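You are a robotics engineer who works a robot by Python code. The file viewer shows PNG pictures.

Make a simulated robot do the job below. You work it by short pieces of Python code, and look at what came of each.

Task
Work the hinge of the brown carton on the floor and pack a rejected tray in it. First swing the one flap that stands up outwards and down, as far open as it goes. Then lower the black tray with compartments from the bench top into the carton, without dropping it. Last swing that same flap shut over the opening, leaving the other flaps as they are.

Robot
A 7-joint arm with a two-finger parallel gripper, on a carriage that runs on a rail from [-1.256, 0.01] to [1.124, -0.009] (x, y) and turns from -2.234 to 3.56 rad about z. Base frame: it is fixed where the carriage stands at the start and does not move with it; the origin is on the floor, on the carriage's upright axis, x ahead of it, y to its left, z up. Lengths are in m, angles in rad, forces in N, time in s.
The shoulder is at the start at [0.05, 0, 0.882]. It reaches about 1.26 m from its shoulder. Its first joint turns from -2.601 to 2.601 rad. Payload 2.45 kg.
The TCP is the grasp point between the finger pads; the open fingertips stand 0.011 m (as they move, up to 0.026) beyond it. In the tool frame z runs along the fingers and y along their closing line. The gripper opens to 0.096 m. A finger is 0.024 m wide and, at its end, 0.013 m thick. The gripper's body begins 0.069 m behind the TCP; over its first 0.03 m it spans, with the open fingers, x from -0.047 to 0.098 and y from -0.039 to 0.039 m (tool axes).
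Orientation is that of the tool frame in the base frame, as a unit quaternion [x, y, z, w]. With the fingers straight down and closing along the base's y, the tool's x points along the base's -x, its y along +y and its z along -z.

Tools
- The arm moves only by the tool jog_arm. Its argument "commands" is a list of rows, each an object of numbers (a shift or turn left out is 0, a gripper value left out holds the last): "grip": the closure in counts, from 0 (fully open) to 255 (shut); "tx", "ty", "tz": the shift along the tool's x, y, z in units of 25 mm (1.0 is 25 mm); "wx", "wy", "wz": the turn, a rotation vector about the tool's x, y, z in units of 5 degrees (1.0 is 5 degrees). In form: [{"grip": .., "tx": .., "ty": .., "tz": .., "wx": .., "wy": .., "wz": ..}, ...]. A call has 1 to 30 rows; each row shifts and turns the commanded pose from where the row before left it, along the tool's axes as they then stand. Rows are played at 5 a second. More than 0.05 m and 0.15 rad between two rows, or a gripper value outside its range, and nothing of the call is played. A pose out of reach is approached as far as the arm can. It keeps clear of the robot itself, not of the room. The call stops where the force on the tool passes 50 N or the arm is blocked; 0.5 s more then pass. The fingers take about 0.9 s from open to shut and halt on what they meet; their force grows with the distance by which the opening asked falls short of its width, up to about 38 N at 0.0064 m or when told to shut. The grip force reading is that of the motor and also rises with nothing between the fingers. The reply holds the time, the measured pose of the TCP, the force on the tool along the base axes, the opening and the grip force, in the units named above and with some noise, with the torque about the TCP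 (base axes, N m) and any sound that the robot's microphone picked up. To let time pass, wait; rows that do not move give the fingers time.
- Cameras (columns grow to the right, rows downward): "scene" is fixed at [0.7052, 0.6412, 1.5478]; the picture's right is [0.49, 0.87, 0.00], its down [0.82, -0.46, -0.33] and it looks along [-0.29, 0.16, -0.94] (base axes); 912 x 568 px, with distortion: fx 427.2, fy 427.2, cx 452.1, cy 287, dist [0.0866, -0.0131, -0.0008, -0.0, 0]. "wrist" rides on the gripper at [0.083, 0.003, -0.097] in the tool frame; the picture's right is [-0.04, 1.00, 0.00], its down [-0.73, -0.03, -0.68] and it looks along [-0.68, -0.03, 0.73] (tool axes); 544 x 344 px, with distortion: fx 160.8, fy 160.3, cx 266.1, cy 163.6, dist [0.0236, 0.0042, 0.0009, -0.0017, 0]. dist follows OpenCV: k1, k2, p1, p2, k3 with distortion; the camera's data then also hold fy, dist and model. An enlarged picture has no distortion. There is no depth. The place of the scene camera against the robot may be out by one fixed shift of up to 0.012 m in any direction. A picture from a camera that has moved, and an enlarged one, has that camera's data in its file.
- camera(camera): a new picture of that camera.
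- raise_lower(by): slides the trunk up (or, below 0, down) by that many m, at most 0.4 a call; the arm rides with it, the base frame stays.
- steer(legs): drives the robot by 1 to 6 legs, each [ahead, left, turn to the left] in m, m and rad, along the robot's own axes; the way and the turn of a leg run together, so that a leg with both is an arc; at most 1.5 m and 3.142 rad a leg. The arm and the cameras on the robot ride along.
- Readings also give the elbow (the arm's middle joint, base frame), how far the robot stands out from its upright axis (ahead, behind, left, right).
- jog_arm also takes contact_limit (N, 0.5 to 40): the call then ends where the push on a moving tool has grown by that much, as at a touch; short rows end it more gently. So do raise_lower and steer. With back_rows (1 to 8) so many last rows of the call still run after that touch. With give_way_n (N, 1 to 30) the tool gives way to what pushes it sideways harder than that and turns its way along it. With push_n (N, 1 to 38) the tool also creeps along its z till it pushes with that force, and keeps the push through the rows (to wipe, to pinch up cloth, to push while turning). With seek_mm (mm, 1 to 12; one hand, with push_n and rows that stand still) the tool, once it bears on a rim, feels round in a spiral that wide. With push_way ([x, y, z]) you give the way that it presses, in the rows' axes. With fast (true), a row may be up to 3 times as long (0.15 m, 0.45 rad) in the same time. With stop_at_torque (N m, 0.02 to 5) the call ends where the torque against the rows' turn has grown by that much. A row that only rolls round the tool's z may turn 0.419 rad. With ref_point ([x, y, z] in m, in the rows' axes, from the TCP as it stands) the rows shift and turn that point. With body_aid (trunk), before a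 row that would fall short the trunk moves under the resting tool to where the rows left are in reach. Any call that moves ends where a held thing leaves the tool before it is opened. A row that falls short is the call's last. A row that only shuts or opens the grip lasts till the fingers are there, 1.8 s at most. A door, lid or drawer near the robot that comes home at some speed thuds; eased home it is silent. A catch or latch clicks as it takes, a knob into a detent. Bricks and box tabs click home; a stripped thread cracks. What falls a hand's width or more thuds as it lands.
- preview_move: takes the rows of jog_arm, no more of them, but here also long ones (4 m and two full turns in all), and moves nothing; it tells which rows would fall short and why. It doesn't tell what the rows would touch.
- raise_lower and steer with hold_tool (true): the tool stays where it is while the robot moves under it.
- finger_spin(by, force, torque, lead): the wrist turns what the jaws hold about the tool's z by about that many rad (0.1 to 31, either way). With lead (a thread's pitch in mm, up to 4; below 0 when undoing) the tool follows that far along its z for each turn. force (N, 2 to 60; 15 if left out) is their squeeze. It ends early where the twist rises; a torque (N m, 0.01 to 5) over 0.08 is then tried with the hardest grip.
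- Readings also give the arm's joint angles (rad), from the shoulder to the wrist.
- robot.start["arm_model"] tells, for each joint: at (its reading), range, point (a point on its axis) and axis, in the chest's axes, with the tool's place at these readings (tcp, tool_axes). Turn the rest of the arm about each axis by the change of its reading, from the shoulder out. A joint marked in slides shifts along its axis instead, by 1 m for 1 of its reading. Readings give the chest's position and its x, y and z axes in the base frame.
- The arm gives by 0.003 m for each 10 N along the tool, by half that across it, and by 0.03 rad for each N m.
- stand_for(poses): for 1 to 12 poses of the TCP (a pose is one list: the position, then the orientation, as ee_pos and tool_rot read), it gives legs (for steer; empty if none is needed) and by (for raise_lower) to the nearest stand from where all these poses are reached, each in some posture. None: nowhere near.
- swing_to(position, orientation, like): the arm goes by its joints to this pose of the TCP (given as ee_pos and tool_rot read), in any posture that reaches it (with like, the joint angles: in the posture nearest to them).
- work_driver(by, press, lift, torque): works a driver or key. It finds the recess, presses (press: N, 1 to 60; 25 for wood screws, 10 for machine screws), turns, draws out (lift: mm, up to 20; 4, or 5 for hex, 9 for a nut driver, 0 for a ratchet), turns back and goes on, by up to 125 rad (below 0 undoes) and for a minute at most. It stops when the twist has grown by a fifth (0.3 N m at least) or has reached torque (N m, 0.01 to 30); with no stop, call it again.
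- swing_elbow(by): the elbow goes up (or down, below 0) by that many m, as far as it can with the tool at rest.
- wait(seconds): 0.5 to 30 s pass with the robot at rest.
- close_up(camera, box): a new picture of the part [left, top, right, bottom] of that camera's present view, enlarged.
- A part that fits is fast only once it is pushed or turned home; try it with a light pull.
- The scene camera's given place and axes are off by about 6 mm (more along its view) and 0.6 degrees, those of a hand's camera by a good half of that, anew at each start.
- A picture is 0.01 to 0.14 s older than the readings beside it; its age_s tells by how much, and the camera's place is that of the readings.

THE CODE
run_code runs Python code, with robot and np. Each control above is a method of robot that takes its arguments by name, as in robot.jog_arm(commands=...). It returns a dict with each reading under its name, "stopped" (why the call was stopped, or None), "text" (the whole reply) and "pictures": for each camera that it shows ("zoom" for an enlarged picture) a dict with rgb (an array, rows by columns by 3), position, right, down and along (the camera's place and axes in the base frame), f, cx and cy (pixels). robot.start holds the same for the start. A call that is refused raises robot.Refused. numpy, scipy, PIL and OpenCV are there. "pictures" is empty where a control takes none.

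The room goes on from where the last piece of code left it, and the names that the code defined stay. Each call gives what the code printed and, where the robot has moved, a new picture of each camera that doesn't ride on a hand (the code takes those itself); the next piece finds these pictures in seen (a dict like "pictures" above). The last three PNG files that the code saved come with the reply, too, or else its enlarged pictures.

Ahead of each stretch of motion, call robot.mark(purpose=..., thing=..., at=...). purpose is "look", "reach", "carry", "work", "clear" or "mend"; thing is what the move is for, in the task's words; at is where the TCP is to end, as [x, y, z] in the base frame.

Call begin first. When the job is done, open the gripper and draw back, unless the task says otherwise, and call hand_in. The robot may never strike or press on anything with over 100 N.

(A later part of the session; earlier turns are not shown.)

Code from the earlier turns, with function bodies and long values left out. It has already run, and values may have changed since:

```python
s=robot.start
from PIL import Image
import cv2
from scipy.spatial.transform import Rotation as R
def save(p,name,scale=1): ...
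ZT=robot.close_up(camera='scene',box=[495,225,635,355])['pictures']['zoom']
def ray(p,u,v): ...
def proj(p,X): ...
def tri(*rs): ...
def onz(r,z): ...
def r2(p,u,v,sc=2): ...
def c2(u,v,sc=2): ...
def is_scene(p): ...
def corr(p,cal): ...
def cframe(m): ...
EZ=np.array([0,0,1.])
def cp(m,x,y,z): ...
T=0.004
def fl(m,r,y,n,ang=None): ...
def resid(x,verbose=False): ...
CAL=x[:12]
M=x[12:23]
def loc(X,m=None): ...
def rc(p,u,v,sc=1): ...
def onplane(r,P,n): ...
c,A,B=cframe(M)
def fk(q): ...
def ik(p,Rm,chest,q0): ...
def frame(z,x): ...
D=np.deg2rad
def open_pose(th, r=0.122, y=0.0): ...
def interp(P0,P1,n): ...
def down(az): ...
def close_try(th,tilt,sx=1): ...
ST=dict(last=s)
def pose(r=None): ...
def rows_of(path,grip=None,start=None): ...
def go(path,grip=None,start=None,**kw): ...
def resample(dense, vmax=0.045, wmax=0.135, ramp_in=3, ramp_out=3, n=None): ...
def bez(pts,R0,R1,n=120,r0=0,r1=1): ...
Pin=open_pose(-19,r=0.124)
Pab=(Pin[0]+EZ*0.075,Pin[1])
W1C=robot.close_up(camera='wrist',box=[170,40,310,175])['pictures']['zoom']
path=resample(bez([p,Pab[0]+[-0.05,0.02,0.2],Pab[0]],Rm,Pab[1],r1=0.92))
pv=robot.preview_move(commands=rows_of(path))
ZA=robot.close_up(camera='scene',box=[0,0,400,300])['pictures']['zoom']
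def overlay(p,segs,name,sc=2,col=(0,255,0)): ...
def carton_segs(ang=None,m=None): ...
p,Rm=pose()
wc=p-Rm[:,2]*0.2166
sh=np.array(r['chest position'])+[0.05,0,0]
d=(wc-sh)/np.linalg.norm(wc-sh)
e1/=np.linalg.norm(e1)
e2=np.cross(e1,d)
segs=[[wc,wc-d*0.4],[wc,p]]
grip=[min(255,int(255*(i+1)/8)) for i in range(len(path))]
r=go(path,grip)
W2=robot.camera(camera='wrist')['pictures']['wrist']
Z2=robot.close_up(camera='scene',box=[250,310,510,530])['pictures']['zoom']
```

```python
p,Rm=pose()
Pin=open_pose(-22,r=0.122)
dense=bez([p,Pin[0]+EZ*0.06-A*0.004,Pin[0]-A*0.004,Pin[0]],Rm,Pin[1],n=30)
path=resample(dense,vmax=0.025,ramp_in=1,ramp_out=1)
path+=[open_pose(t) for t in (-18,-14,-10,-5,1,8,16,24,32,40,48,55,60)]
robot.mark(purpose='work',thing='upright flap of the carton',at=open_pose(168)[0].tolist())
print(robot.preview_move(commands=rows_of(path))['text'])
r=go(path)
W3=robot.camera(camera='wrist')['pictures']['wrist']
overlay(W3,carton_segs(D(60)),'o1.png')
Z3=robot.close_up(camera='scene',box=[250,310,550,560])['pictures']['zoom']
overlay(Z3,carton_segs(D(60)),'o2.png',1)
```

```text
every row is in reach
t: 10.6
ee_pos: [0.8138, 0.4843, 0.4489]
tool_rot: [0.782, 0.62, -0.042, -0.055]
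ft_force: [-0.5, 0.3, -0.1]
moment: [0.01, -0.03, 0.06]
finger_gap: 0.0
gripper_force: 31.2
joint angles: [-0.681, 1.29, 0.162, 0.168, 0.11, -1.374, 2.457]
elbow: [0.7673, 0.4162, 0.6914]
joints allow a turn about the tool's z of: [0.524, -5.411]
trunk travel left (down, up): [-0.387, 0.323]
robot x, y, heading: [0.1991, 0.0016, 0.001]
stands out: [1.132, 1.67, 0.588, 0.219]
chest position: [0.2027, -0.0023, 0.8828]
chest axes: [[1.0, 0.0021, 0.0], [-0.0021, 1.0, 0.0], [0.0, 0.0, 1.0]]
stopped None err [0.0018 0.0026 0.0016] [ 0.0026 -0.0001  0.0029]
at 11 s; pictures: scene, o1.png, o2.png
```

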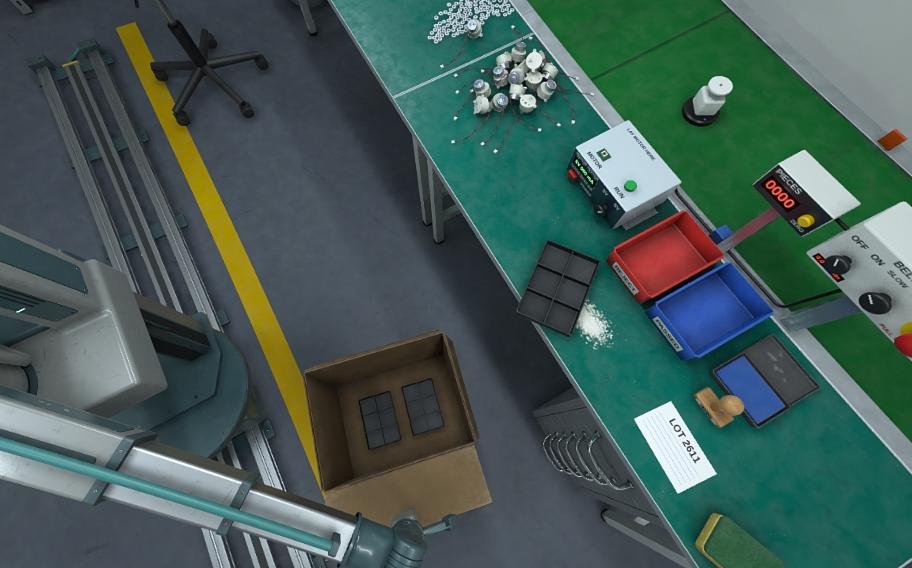

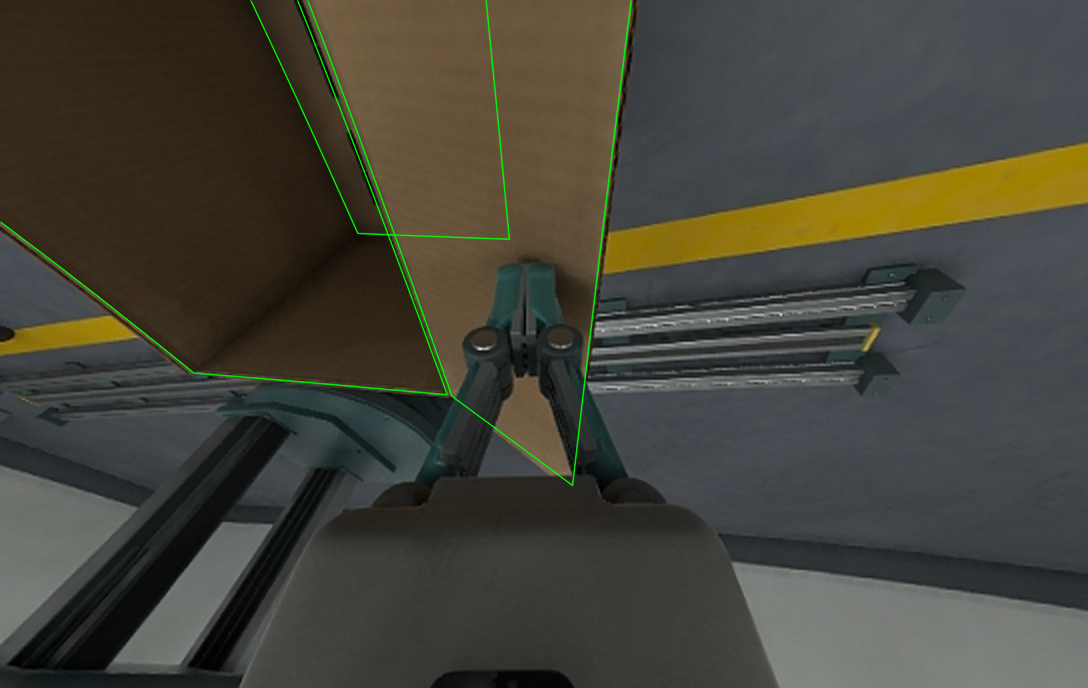

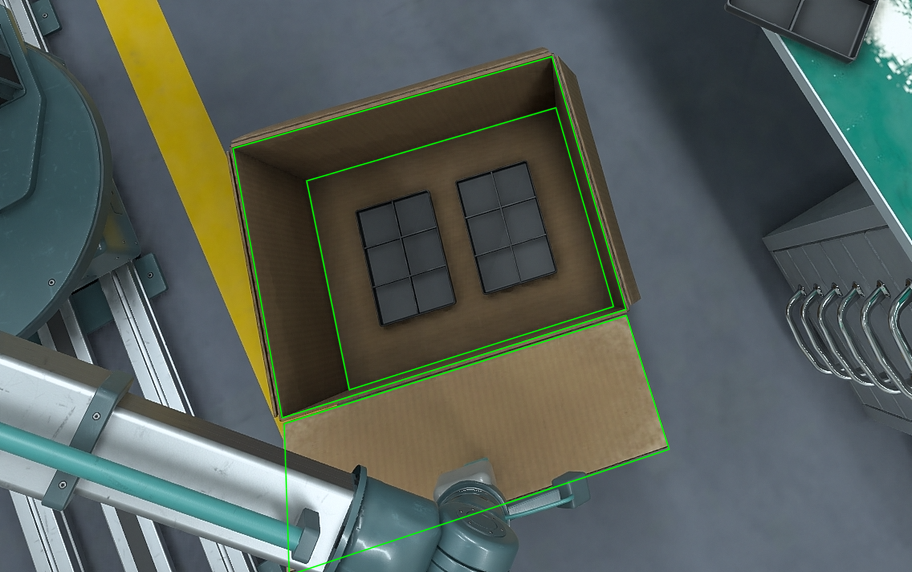

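```python
r=go([open_pose(t) for t in (65,73,82,91,100,108,114)])
ths=list(np.arange(118,151,4.0))+list(np.arange(152,164.1,1.5))
r=go([open_pose(t) for t in ths],contact_limit=2.5)
def th_now():
    p,Rm=pose();ts=np.arange(60,185,0.25)
    return ts[np.argmin([np.linalg.norm(open_pose(t)[0]-p) for t in ts])]
tn=th_now();print(tn)
W4=robot.camera(camera='wrist')['pictures']['wrist']
overlay(W4,carton_segs(D(tn)),'o1.png')
Z4=robot.close_up(camera='scene',box=[250,310,550,560])['pictures']['zoom']
overlay(Z4,carton_segs(D(tn)),'o2.png',2)
```

```text
t: 12.5
ee_pos: [0.8318, 0.4746, 0.332]
tool_rot: [0.762, 0.6, -0.152, -0.192]
ft_force: [0.0, 0.3, -1.0]
moment: [-0.03, -0.03, 0.0]
finger_gap: 0.0
gripper_force: 31.1
joint angles: [-0.585, 1.155, 0.213, 0.22, 0.354, -1.515, 2.307]
elbow: [0.8566, 0.3997, 0.5619]
joints allow a turn about the tool's z of: [0.698, -5.236]
trunk travel left (down, up): [-0.387, 0.323]
robot x, y, heading: [0.1991, 0.0016, 0.001]
stands out: [1.132, 1.67, 0.569, 0.218]
chest position: [0.2027, -0.0023, 0.8828]
chest axes: [[1.0, 0.0021, 0.0], [-0.0021, 1.0, 0.0], [0.0, 0.0, 1.0]]
stopped None err [-0.0019 -0.0019  0.0001] [-0.0016 -0.0013 -0.0033]
t: 17.7
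ee_pos: [0.7681, 0.492, 0.259]
tool_rot: [0.747, 0.593, -0.186, -0.234]
ft_force: [-0.2, 0.5, 0.9]
moment: [-0.01, -0.03, -0.02]
finger_gap: 0.0
gripper_force: 30.6
joint angles: [-0.628, 1.056, 0.22, 0.225, 0.449, -1.491, 2.293]
elbow: [0.8201, 0.4119, 0.4831]
joints allow a turn about the tool's z of: [0.698, -5.236]
trunk travel left (down, up): [-0.387, 0.323]
robot x, y, heading: [0.1991, 0.0016, 0.001]
stands out: [1.132, 1.67, 0.585, 0.219]
chest position: [0.2027, -0.0023, 0.8828]
chest axes: [[1.0, 0.0021, 0.0], [-0.0021, 1.0, 0.0], [0.0, 0.0, 1.0]]
stopped None err [ 0.     -0.0001  0.0007] [-0.0011 -0.0033  0.0044]
163.75
at 18 s; pictures: scene, o1.png, o2.png
```

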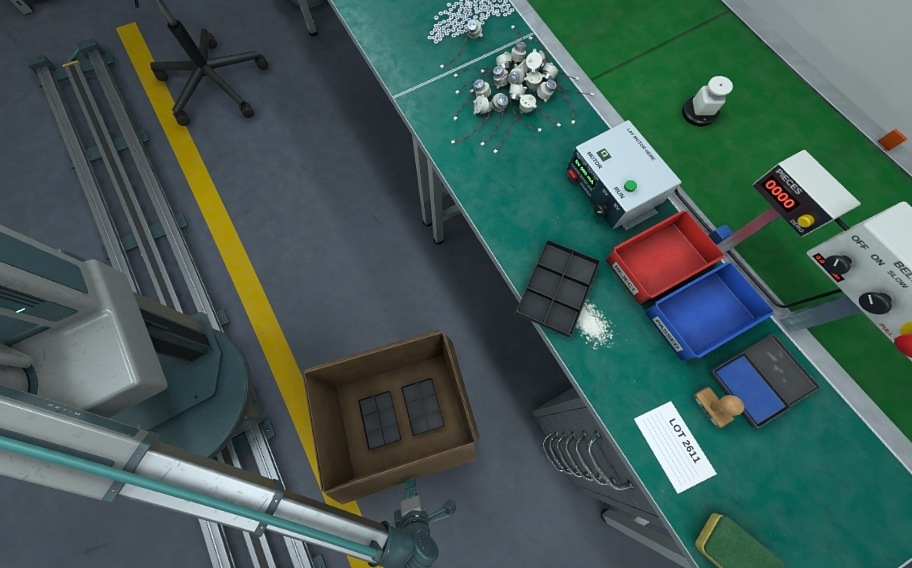

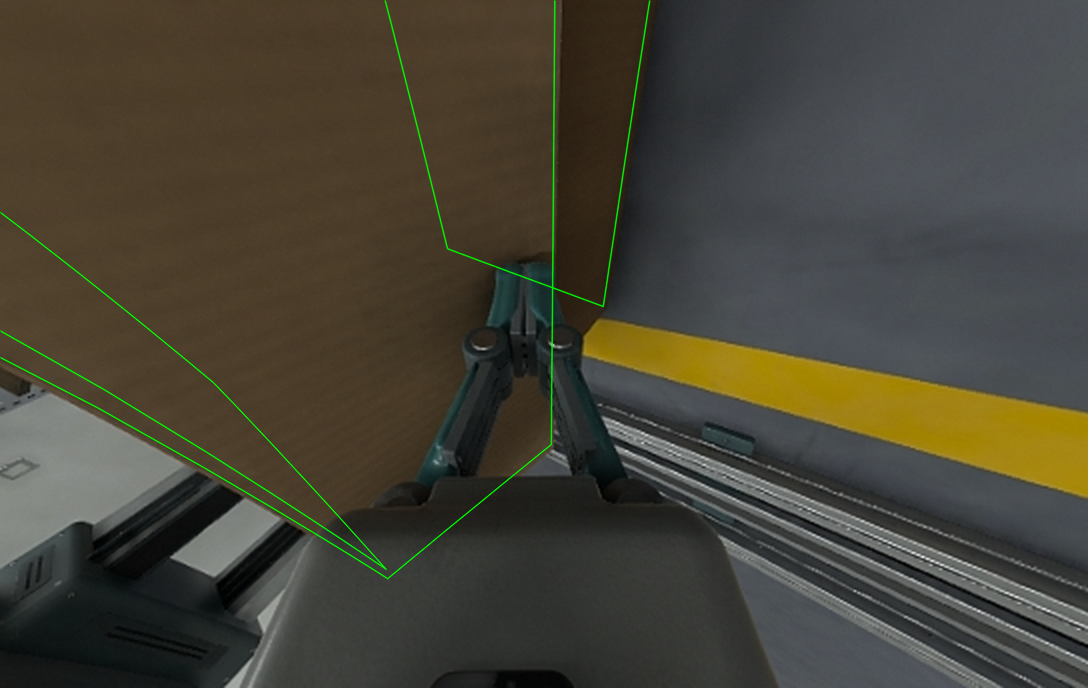

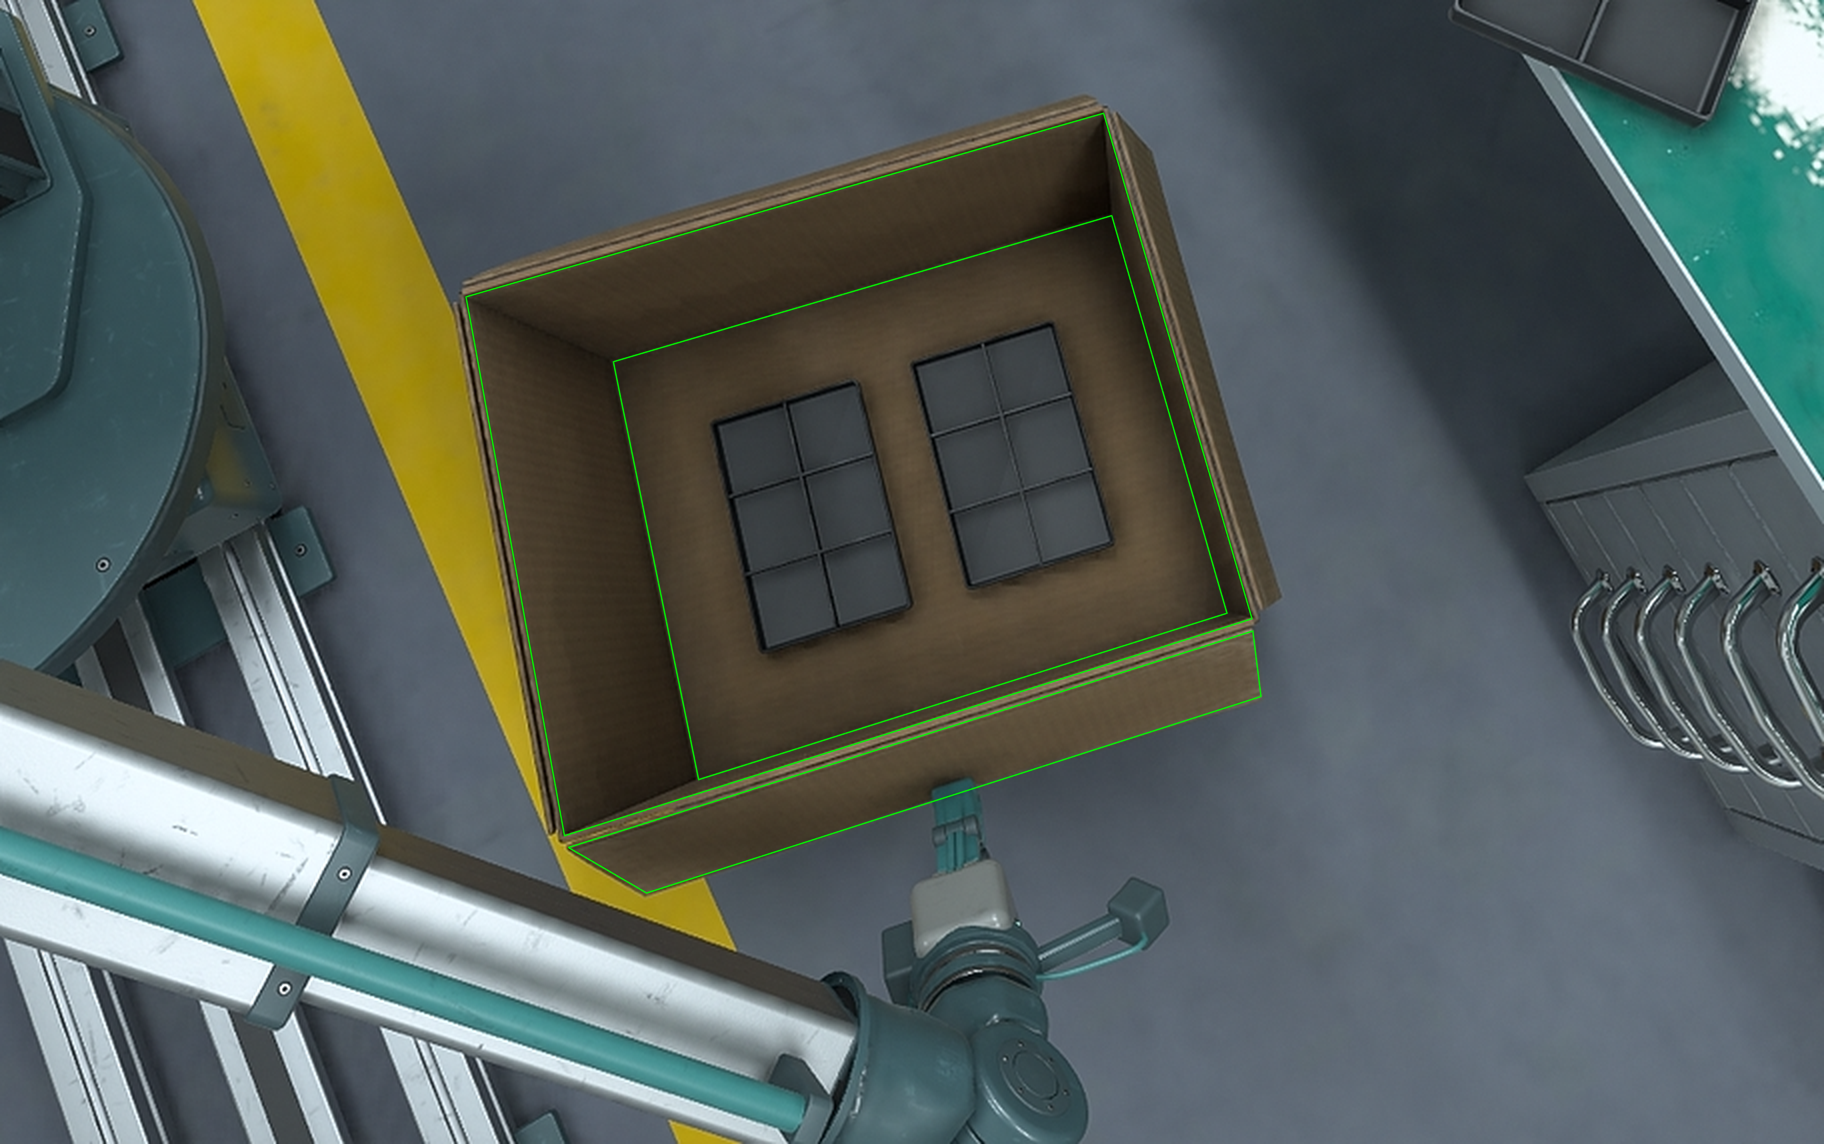

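```python
r=go([open_pose(t) for t in np.arange(164.75,172.6,0.75)],contact_limit=2.0)
tn=th_now();print(tn)
Z5=robot.close_up(camera='scene',box=[300,390,500,520])['pictures']['zoom']
overlay(Z5,carton_segs(D(tn)),'o2.png',2)
```

```text
t: 20.2
ee_pos: [0.7543, 0.4956, 0.2512]
tool_rot: [0.749, 0.59, -0.185, -0.239]
ft_force: [-0.3, -0.4, 0.3]
moment: [0.01, -0.03, 0.02]
finger_gap: 0.0
gripper_force: 30.2
joint angles: [-0.642, 1.044, 0.218, 0.223, 0.466, -1.475, 2.304]
elbow: [0.8063, 0.4155, 0.4792]
joints allow a turn about the tool's z of: [0.698, -5.236]
trunk travel left (down, up): [-0.387, 0.323]
robot x, y, heading: [0.1991, 0.0016, 0.001]
stands out: [1.132, 1.67, 0.588, 0.219]
chest position: [0.2027, -0.0023, 0.8828]
chest axes: [[1.0, 0.0021, 0.0], [-0.0021, 1.0, 0.0], [0.0, 0.0, 1.0]]
stopped None err [ 0.0019 -0.0003 -0.0018] [ 0.0055  0.0018 -0.0048]
171.5
at 20 s; pictures: scene, o2.png
```

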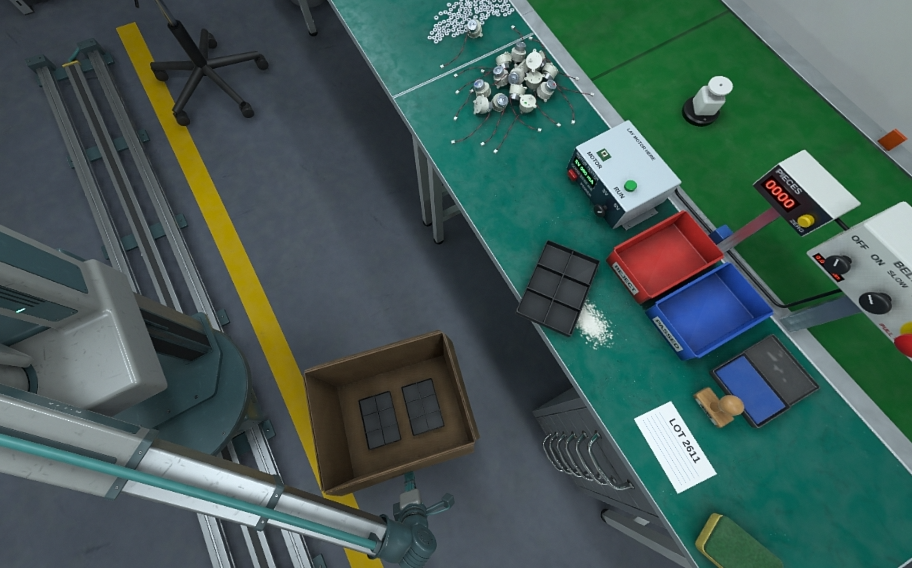

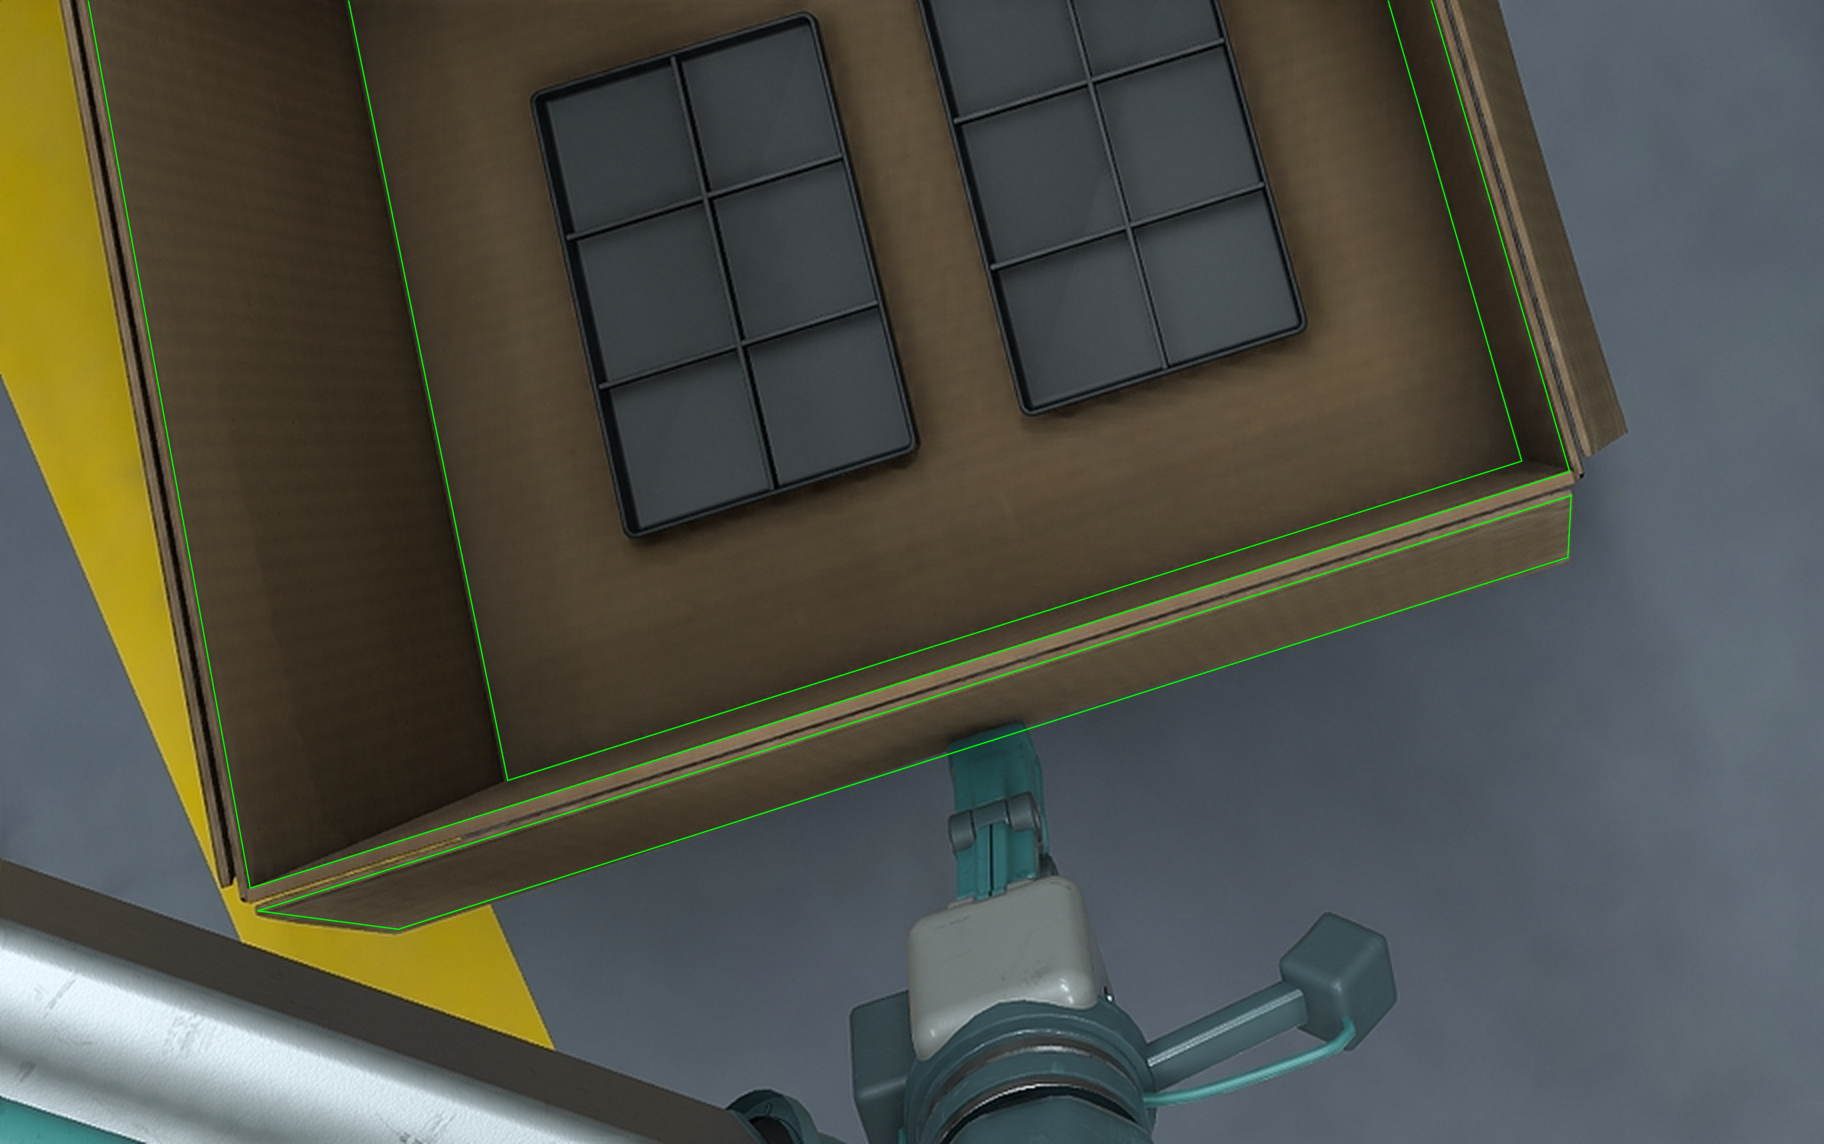

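```python
r=go([open_pose(t) for t in np.arange(172.25,180.1,0.6)],contact_limit=2.0)
tn=th_now();print(tn)
Z6=robot.close_up(camera='scene',box=[300,390,500,520])['pictures']['zoom']
overlay(Z6,carton_segs(D(tn)),'o2.png',2)
```

```text
t: 22.2
ee_pos: [0.7467, 0.4953, 0.2523]
tool_rot: [0.748, 0.592, -0.189, -0.234]
ft_force: [0.8, -1.3, 0.5]
moment: [0.03, -0.02, 0.0]
finger_gap: 0.0
gripper_force: 30.6
joint angles: [-0.651, 1.044, 0.215, 0.222, 0.454, -1.475, 2.311]
elbow: [0.7968, 0.4167, 0.4822]
joints allow a turn about the tool's z of: [0.698, -5.236]
trunk travel left (down, up): [-0.387, 0.323]
robot x, y, heading: [0.1991, 0.0016, 0.001]
stands out: [1.132, 1.67, 0.59, 0.218]
chest position: [0.2027, -0.0023, 0.8828]
chest axes: [[1.0, 0.0022, 0.0], [-0.0022, 1.0, 0.0], [0.0, 0.0, 1.0]]
stopped in row 7: the force on the tool changed by as much as was asked; the commanded pose now lies on the row's line, as far along as the tool got
stopped stopped in row 7: the force on the tool changed by as much as was asked; the commanded pose now lies on the row's line, as far along as the tool got err [ 0.0098 -0.0042  0.0022] [-0.0055  0.0013  0.0032]
175.0
at 22 s; pictures: scene, o2.png
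```

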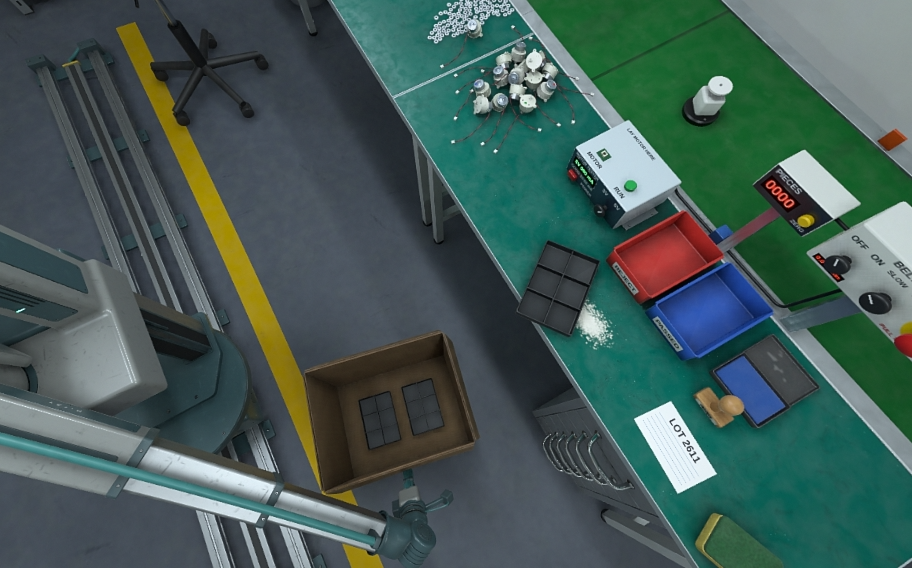

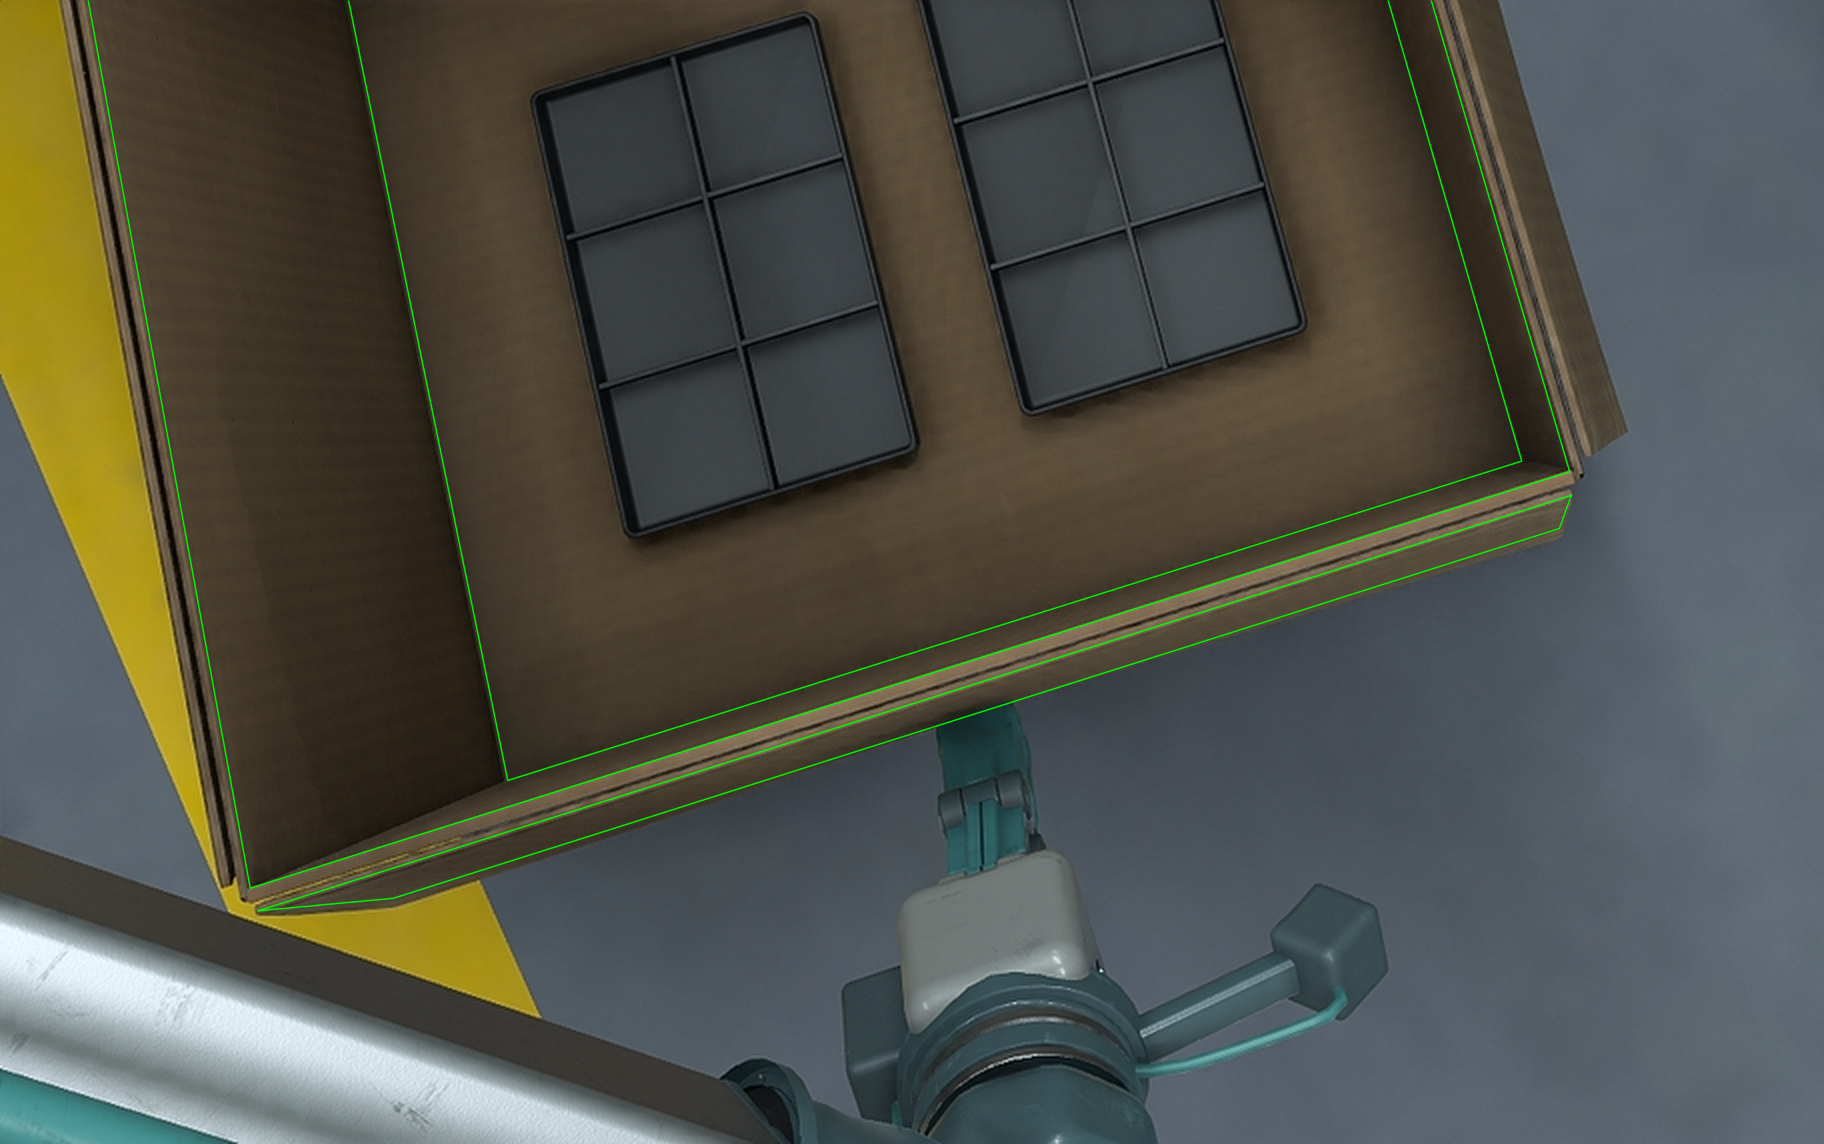

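```python
r=robot.wait(seconds=0.5);ST['last']=r;print(r['text'])
STOPPOSE=pose()
TC=np.array([0.576,0.967,0.767]);TAZ=125.1
p,Rm=pose()
Ph=(TC+EZ*0.066,down(TAZ))
dense=bez([p,p+A*0.09+EZ*0.04,[0.80,0.50,0.65],[0.68,0.62,0.92],[0.60,0.85,0.93],Ph[0]],Rm,Ph[1],r0=0.15,r1=0.9)
path=resample(dense,vmax=0.047)
print(len(path),robot.preview_move(commands=rows_of(path))['text'])
for a,b in path:
    cam=a+b@np.array([0.098,0,-0.09]);tip=a+b[:,2]*0.026
    print(tip,loc(tip)[:2],cam)
```

```text
t: 22.7
ee_pos: [0.7467, 0.4953, 0.2523]
tool_rot: [0.748, 0.592, -0.189, -0.234]
ft_force: [0.9, -0.5, 0.0]
mean force: [0.97, -0.4, -0.14]
moment: [-0.02, -0.06, 0.01]
finger_gap: 0.0
gripper_force: 30.5
joint angles: [-0.651, 1.044, 0.215, 0.222, 0.454, -1.475, 2.311]
elbow: [0.7968, 0.4167, 0.4822]
trunk travel left (down, up): [-0.387, 0.323]
robot x, y, heading: [0.1991, 0.0016, 0.001]
stands out: [1.132, 1.67, 0.59, 0.218]
chest position: [0.2027, -0.0023, 0.8828]
chest axes: [[1.0, 0.0021, 0.0], [-0.0021, 1.0, 0.0], [0.0, 0.0, 1.0]]
24 every row is in reach
[0.7415 0.4965 0.2372] [ 0.1867 -0.0019] [0.8288 0.5772 0.3317]
[0.7551 0.494  0.2555] [ 0.2005 -0.0012] [0.8424 0.5748 0.35  ]
[0.7665 0.4934 0.288 ] [0.2117 0.0009] [0.8538 0.5742 0.3824]
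[0.7732 0.4961 0.3334] [0.2176 0.005 ] [0.8604 0.5769 0.4279]
[0.7747 0.5012 0.3789] [0.2179 0.0104] [0.8592 0.5833 0.4748]
[0.7733 0.5081 0.4238] [0.215  0.0168] [0.8496 0.5936 0.5235]
[0.7695 0.5171 0.4681] [0.2091 0.0246] [0.8373 0.6055 0.5713]
[0.7636 0.5281 0.5117] [0.2009 0.034 ] [0.8227 0.619  0.6181]
[0.7561 0.5411 0.5545] [0.1906 0.0449] [0.8061 0.634  0.6638]
[0.747  0.5563 0.5963] [0.1782 0.0576] [0.7879 0.6507 0.708 ]
[0.7366 0.5739 0.6368] [0.164  0.0722] [0.7681 0.6692 0.7507]
[0.7249 0.5939 0.6757] [0.148  0.0891] [0.7469 0.6897 0.7915]
[0.7119 0.6168 0.7128] [0.1301 0.1083] [0.7245 0.7125 0.83  ]
[0.6979 0.6427 0.7473] [0.1104 0.1302] [0.7008 0.7379 0.8656]
[0.6828 0.6719 0.7787] [0.089  0.1551] [0.6762 0.766  0.8977]
[0.6669 0.7046 0.8061] [0.066  0.1833] [0.6508 0.7972 0.9253]
[0.6505 0.7408 0.8282] [0.0417 0.2148] [0.625  0.8314 0.9474]
[0.634  0.7804 0.8439] [0.0165 0.2494] [0.5992 0.8685 0.9626]
[0.6181 0.8225 0.8517] [-0.0087  0.2868] [0.5742 0.9076 0.9695]
[0.6036 0.8659 0.8507] [-0.0328  0.3256] [0.5508 0.9476 0.9673]
[0.5906 0.9087 0.8403] [-0.0553  0.3643] [0.5343 0.9889 0.9563]
[0.5824 0.9391 0.8262] [-0.0704  0.392 ] [0.526  1.0193 0.9422]
[0.5779 0.958  0.814 ] [-0.0791  0.4094] [0.5216 1.0382 0.93  ]
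[0.576 0.967 0.807] [-0.083   0.4176] [0.5196 1.0472 0.923 ]
at 23 s; pictures: scene
```

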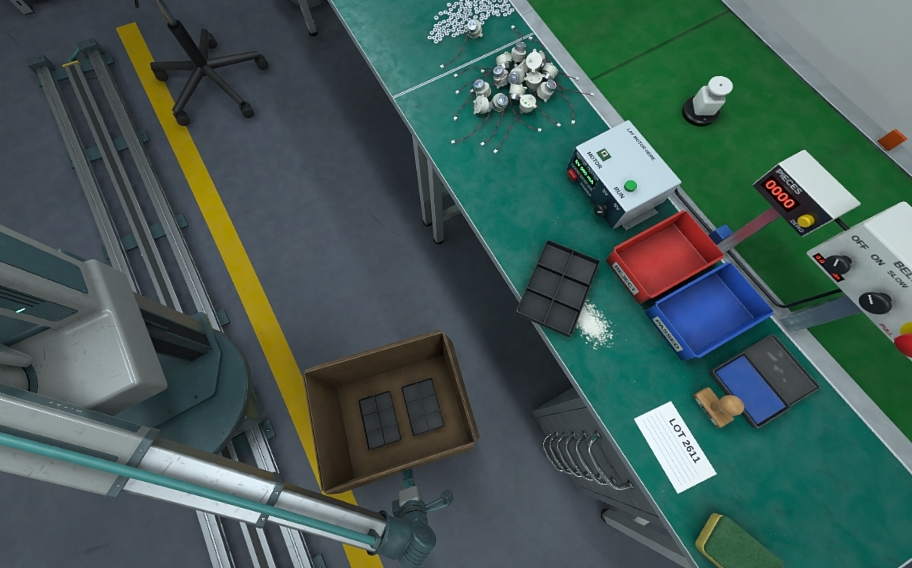

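```python
robot.mark(purpose='reach',thing='black tray with compartments',at=[0.576,0.967,0.781])
grip=[255 if i<6 else max(165,255-15*(i-5)) for i in range(len(path))]
r=go(path,grip)
W7=robot.camera(camera='wrist')['pictures']['wrist']
W7Z=robot.close_up(camera='wrist',box=[160,10,370,190])['pictures']['zoom']
def tray_segs(C,az,L=0.164,Wd=0.109):
    u=np.array([np.cos(D(az)),np.sin(D(az)),0]);v=np.cross(EZ,u)
    P=lambda a,b:C+u*a*L/2+v*b*Wd/2
    return [[P(-1,-1),P(1,-1),P(1,1),P(-1,1),P(-1,-1)],[P(-1,0),P(1,0)],[P(-1/3,-1),P(-1/3,1)],[P(1/3,-1),P(1/3,1)]]
overlay(W7Z,tray_segs(TC,TAZ),'o1.png')
Z7=robot.close_up(camera='scene',box=[300,390,500,520])['pictures']['zoom']
overlay(Z7,carton_segs(D(175)),'o2.png',2)
```

```text
t: 28.4
ee_pos: [0.5766, 0.9682, 0.832]
tool_rot: [0.461, 0.887, -0.001, 0.0]
ft_force: [-0.4, -0.3, -0.5]
moment: [0.01, -0.02, -0.01]
finger_gap: 0.0336
gripper_force: 0.1
joint angles: [-1.246, 1.731, 0.286, 0.29, 0.002, -1.735, 2.208]
elbow: [0.5464, 0.8772, 1.0341]
joints allow a turn about the tool's z of: [0.698, -5.061]
trunk travel left (down, up): [-0.387, 0.323]
robot x, y, heading: [0.1991, 0.0016, 0.001]
stands out: [1.132, 1.67, 1.066, 0.218]
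chest position: [0.2027, -0.0023, 0.8828]
chest axes: [[1.0, 0.0021, 0.0], [-0.0021, 1.0, 0.0], [0.0, 0.0, 1.0]]
stopped None err [ 0.0006  0.0012 -0.001 ] [-0.0018  0.0009 -0.0004]
at 28 s; pictures: scene, o1.png, o2.png
```

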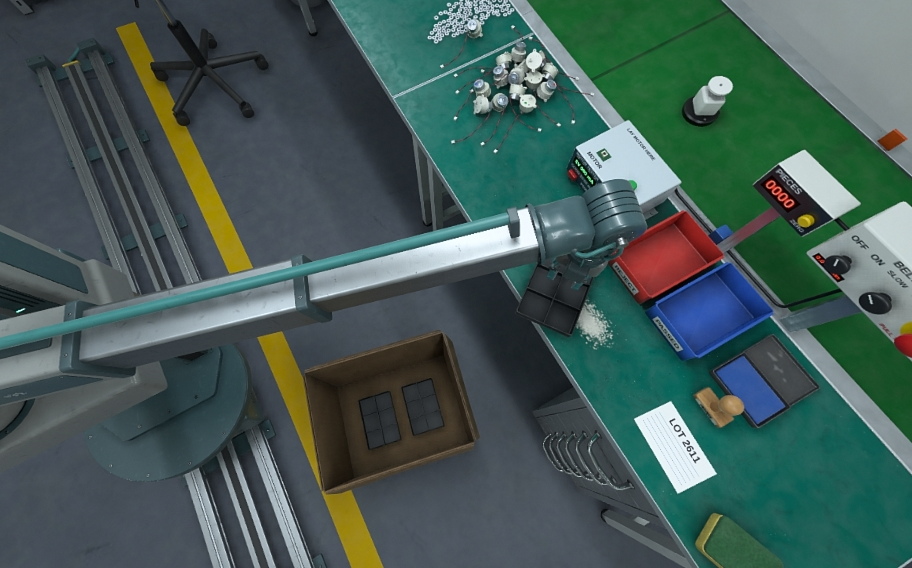

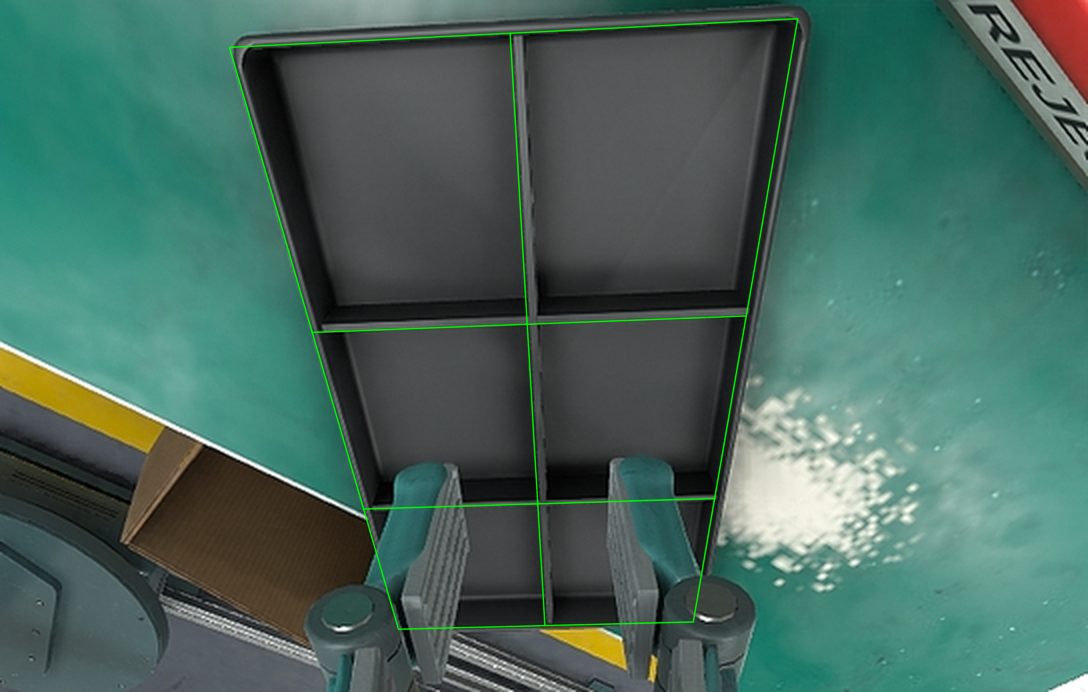

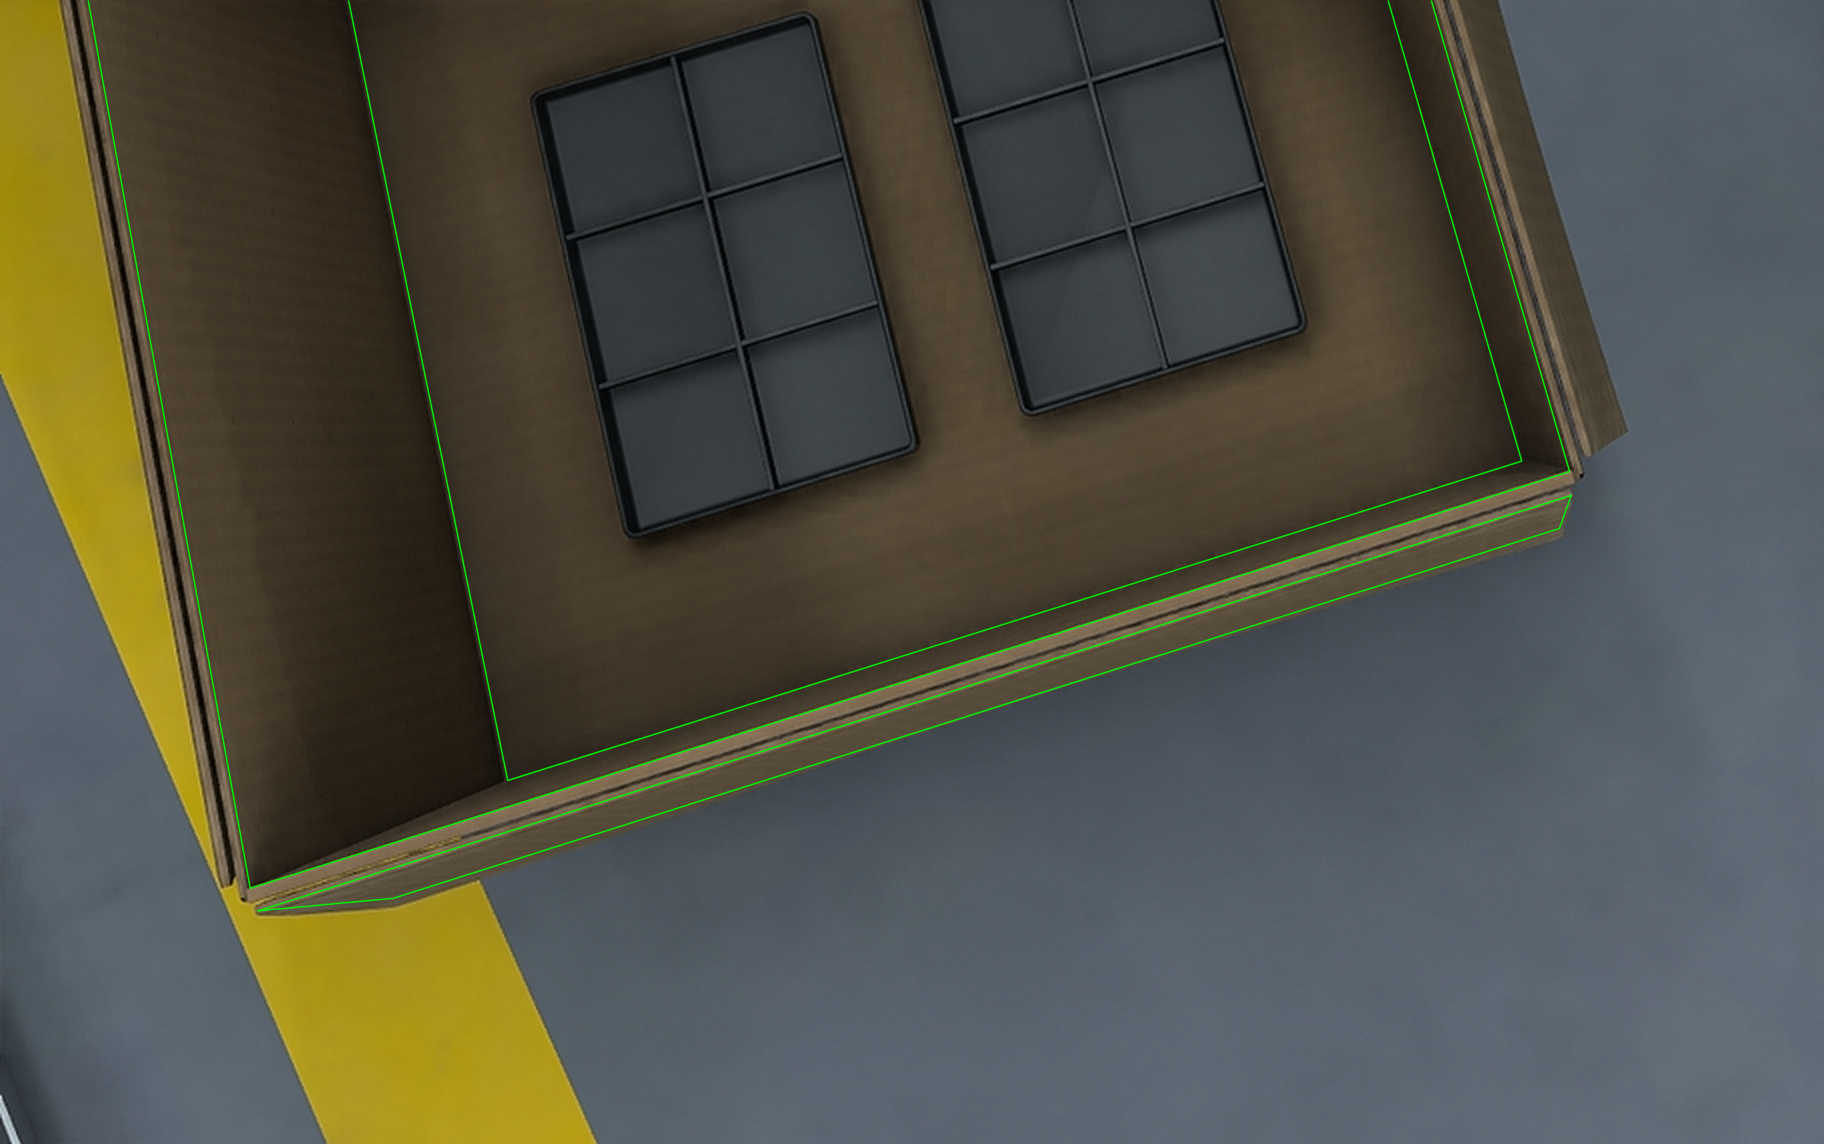

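```python
X1=tri(rc(ZT,452,215),rc(W7Z,533,319,2));X2=tri(rc(ZT,409,323),rc(W7Z,543,502,2))
print(X1,X2,(X1[0]+X2[0])/2)
print(tri(rc(ZT,342,168),rc(W7Z,321,327,2)),tri(rc(ZT,568,262),rc(W7Z,747,312,2)))
print('rim',tri(rc(ZT,386,68),rc(W7Z,237,39,2)),tri(rc(ZT,610,159),rc(W7Z,807,9,2)))
p,Rm=pose()
for uv in [(458,465),(611,459),(468,540),(607,532)]:
    for sx in (0.012,-0.012):
        print(uv,sx,Rm.T@(onplane(rc(W7Z,*uv,2),p+Rm[:,0]*sx,Rm[:,0])-p))
# floor of the tray under the near face of the cross divider
u=Rm[:,0]
print('floor',onplane(rc(W7Z,430,302,2),X1[0]+u*0.001,u),onplane(rc(W7Z,580,478,2),X2[0]+u*0.001,u))
```

```text
(array([0.5602, 0.9909, 0.7671]), [0.0009, 0.0009]) (array([0.5923, 0.9456, 0.7669]), [0.0007, 0.0007]) [0.5762 0.9682 0.767 ]
(array([0.5167, 0.9604, 0.7671]), [0.0006, 0.0006]) (array([0.6036, 1.0216, 0.7689]), [0.0001, 0.0001])
rim (array([0.4852, 1.005 , 0.7678]), [0.0003, 0.0003]) (array([0.5731, 1.0666, 0.7699]), [0.0002, 0.0002])
(458, 465) 0.012 [ 0.012  -0.016   0.0237]
(458, 465) -0.012 [-0.012  -0.0234  0.0628]
(611, 459) 0.012 [0.012  0.0175 0.0241]
(611, 459) -0.012 [-0.012   0.0211  0.0634]
(468, 540) 0.012 [ 0.012  -0.0114 -0.0028]
(468, 540) -0.012 [-0.012  -0.0172  0.0276]
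(607, 532) 0.012 [ 0.012   0.0148 -0.0016]
(607, 532) -0.012 [-0.012   0.0176  0.0292]
floor [0.538  0.9765 0.7553] [0.6021 0.9537 0.7558]
at 28 s; pictures: none, as the robot has not moved
```

```python
TC=np.array([0.5762,0.9678,0.7675]);TAZ=125.2
Pg=(np.array([TC[0],TC[1],0.7825]),down(TAZ))
p,Rm=pose()
path=resample([(p,Rm)]+interp((p,Rm),Pg,10),vmax=0.014,ramp_in=1,ramp_out=3)
r=go(path)
if r['stopped'] is None and abs(r['ft_force'][2])<3:
    r=robot.jog_arm(commands=[dict(grip=255)]);ST['last']=r;print(r['text'])
W8Z=robot.close_up(camera='wrist',box=[140,10,390,230])['pictures']['zoom']
overlay(W8Z,tray_segs(TC,TAZ),'o1.png')
```

```text
t: 30.0
ee_pos: [0.5768, 0.9691, 0.7835]
tool_rot: [0.461, 0.887, -0.002, 0.0]
ft_force: [-0.2, -1.0, 0.0]
moment: [0.01, 0.02, 0.0]
finger_gap: 0.0336
gripper_force: 0.1
joint angles: [-1.244, 1.686, 0.283, 0.288, 0.002, -1.688, 2.206]
elbow: [0.5438, 0.8722, 0.988]
joints allow a turn about the tool's z of: [0.698, -5.061]
trunk travel left (down, up): [-0.387, 0.323]
robot x, y, heading: [0.1991, 0.0016, 0.001]
stands out: [1.132, 1.67, 1.066, 0.219]
chest position: [0.2027, -0.0023, 0.8828]
chest axes: [[1.0, 0.0021, 0.0], [-0.0021, 1.0, 0.0], [0.0, 0.0, 1.0]]
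stopped None err [0.0006 0.0013 0.001 ] [-0.0036  0.0018 -0.0022]
t: 30.7
ee_pos: [0.5768, 0.969, 0.7835]
tool_rot: [0.461, 0.887, -0.001, 0.0]
ft_force: [0.6, -0.3, -0.3]
mean force: [-0.04, -0.09, 0.09]
moment: [0.03, 0.04, 0.03]
finger_gap: 0.002
gripper_force: 23.6
joint angles: [-1.244, 1.686, 0.283, 0.288, 0.002, -1.688, 2.206]
elbow: [0.5434, 0.8745, 0.9863]
joints allow a turn about the tool's z of: [0.698, -5.061]
trunk travel left (down, up): [-0.387, 0.323]
robot x, y, heading: [0.1991, 0.0016, 0.001]
stands out: [1.132, 1.67, 1.066, 0.219]
chest position: [0.2027, -0.0023, 0.8828]
chest axes: [[1.0, 0.0021, 0.0], [-0.0021, 1.0, 0.0], [0.0, 0.0, 1.0]]
at 31 s; pictures: scene, o1.png
```

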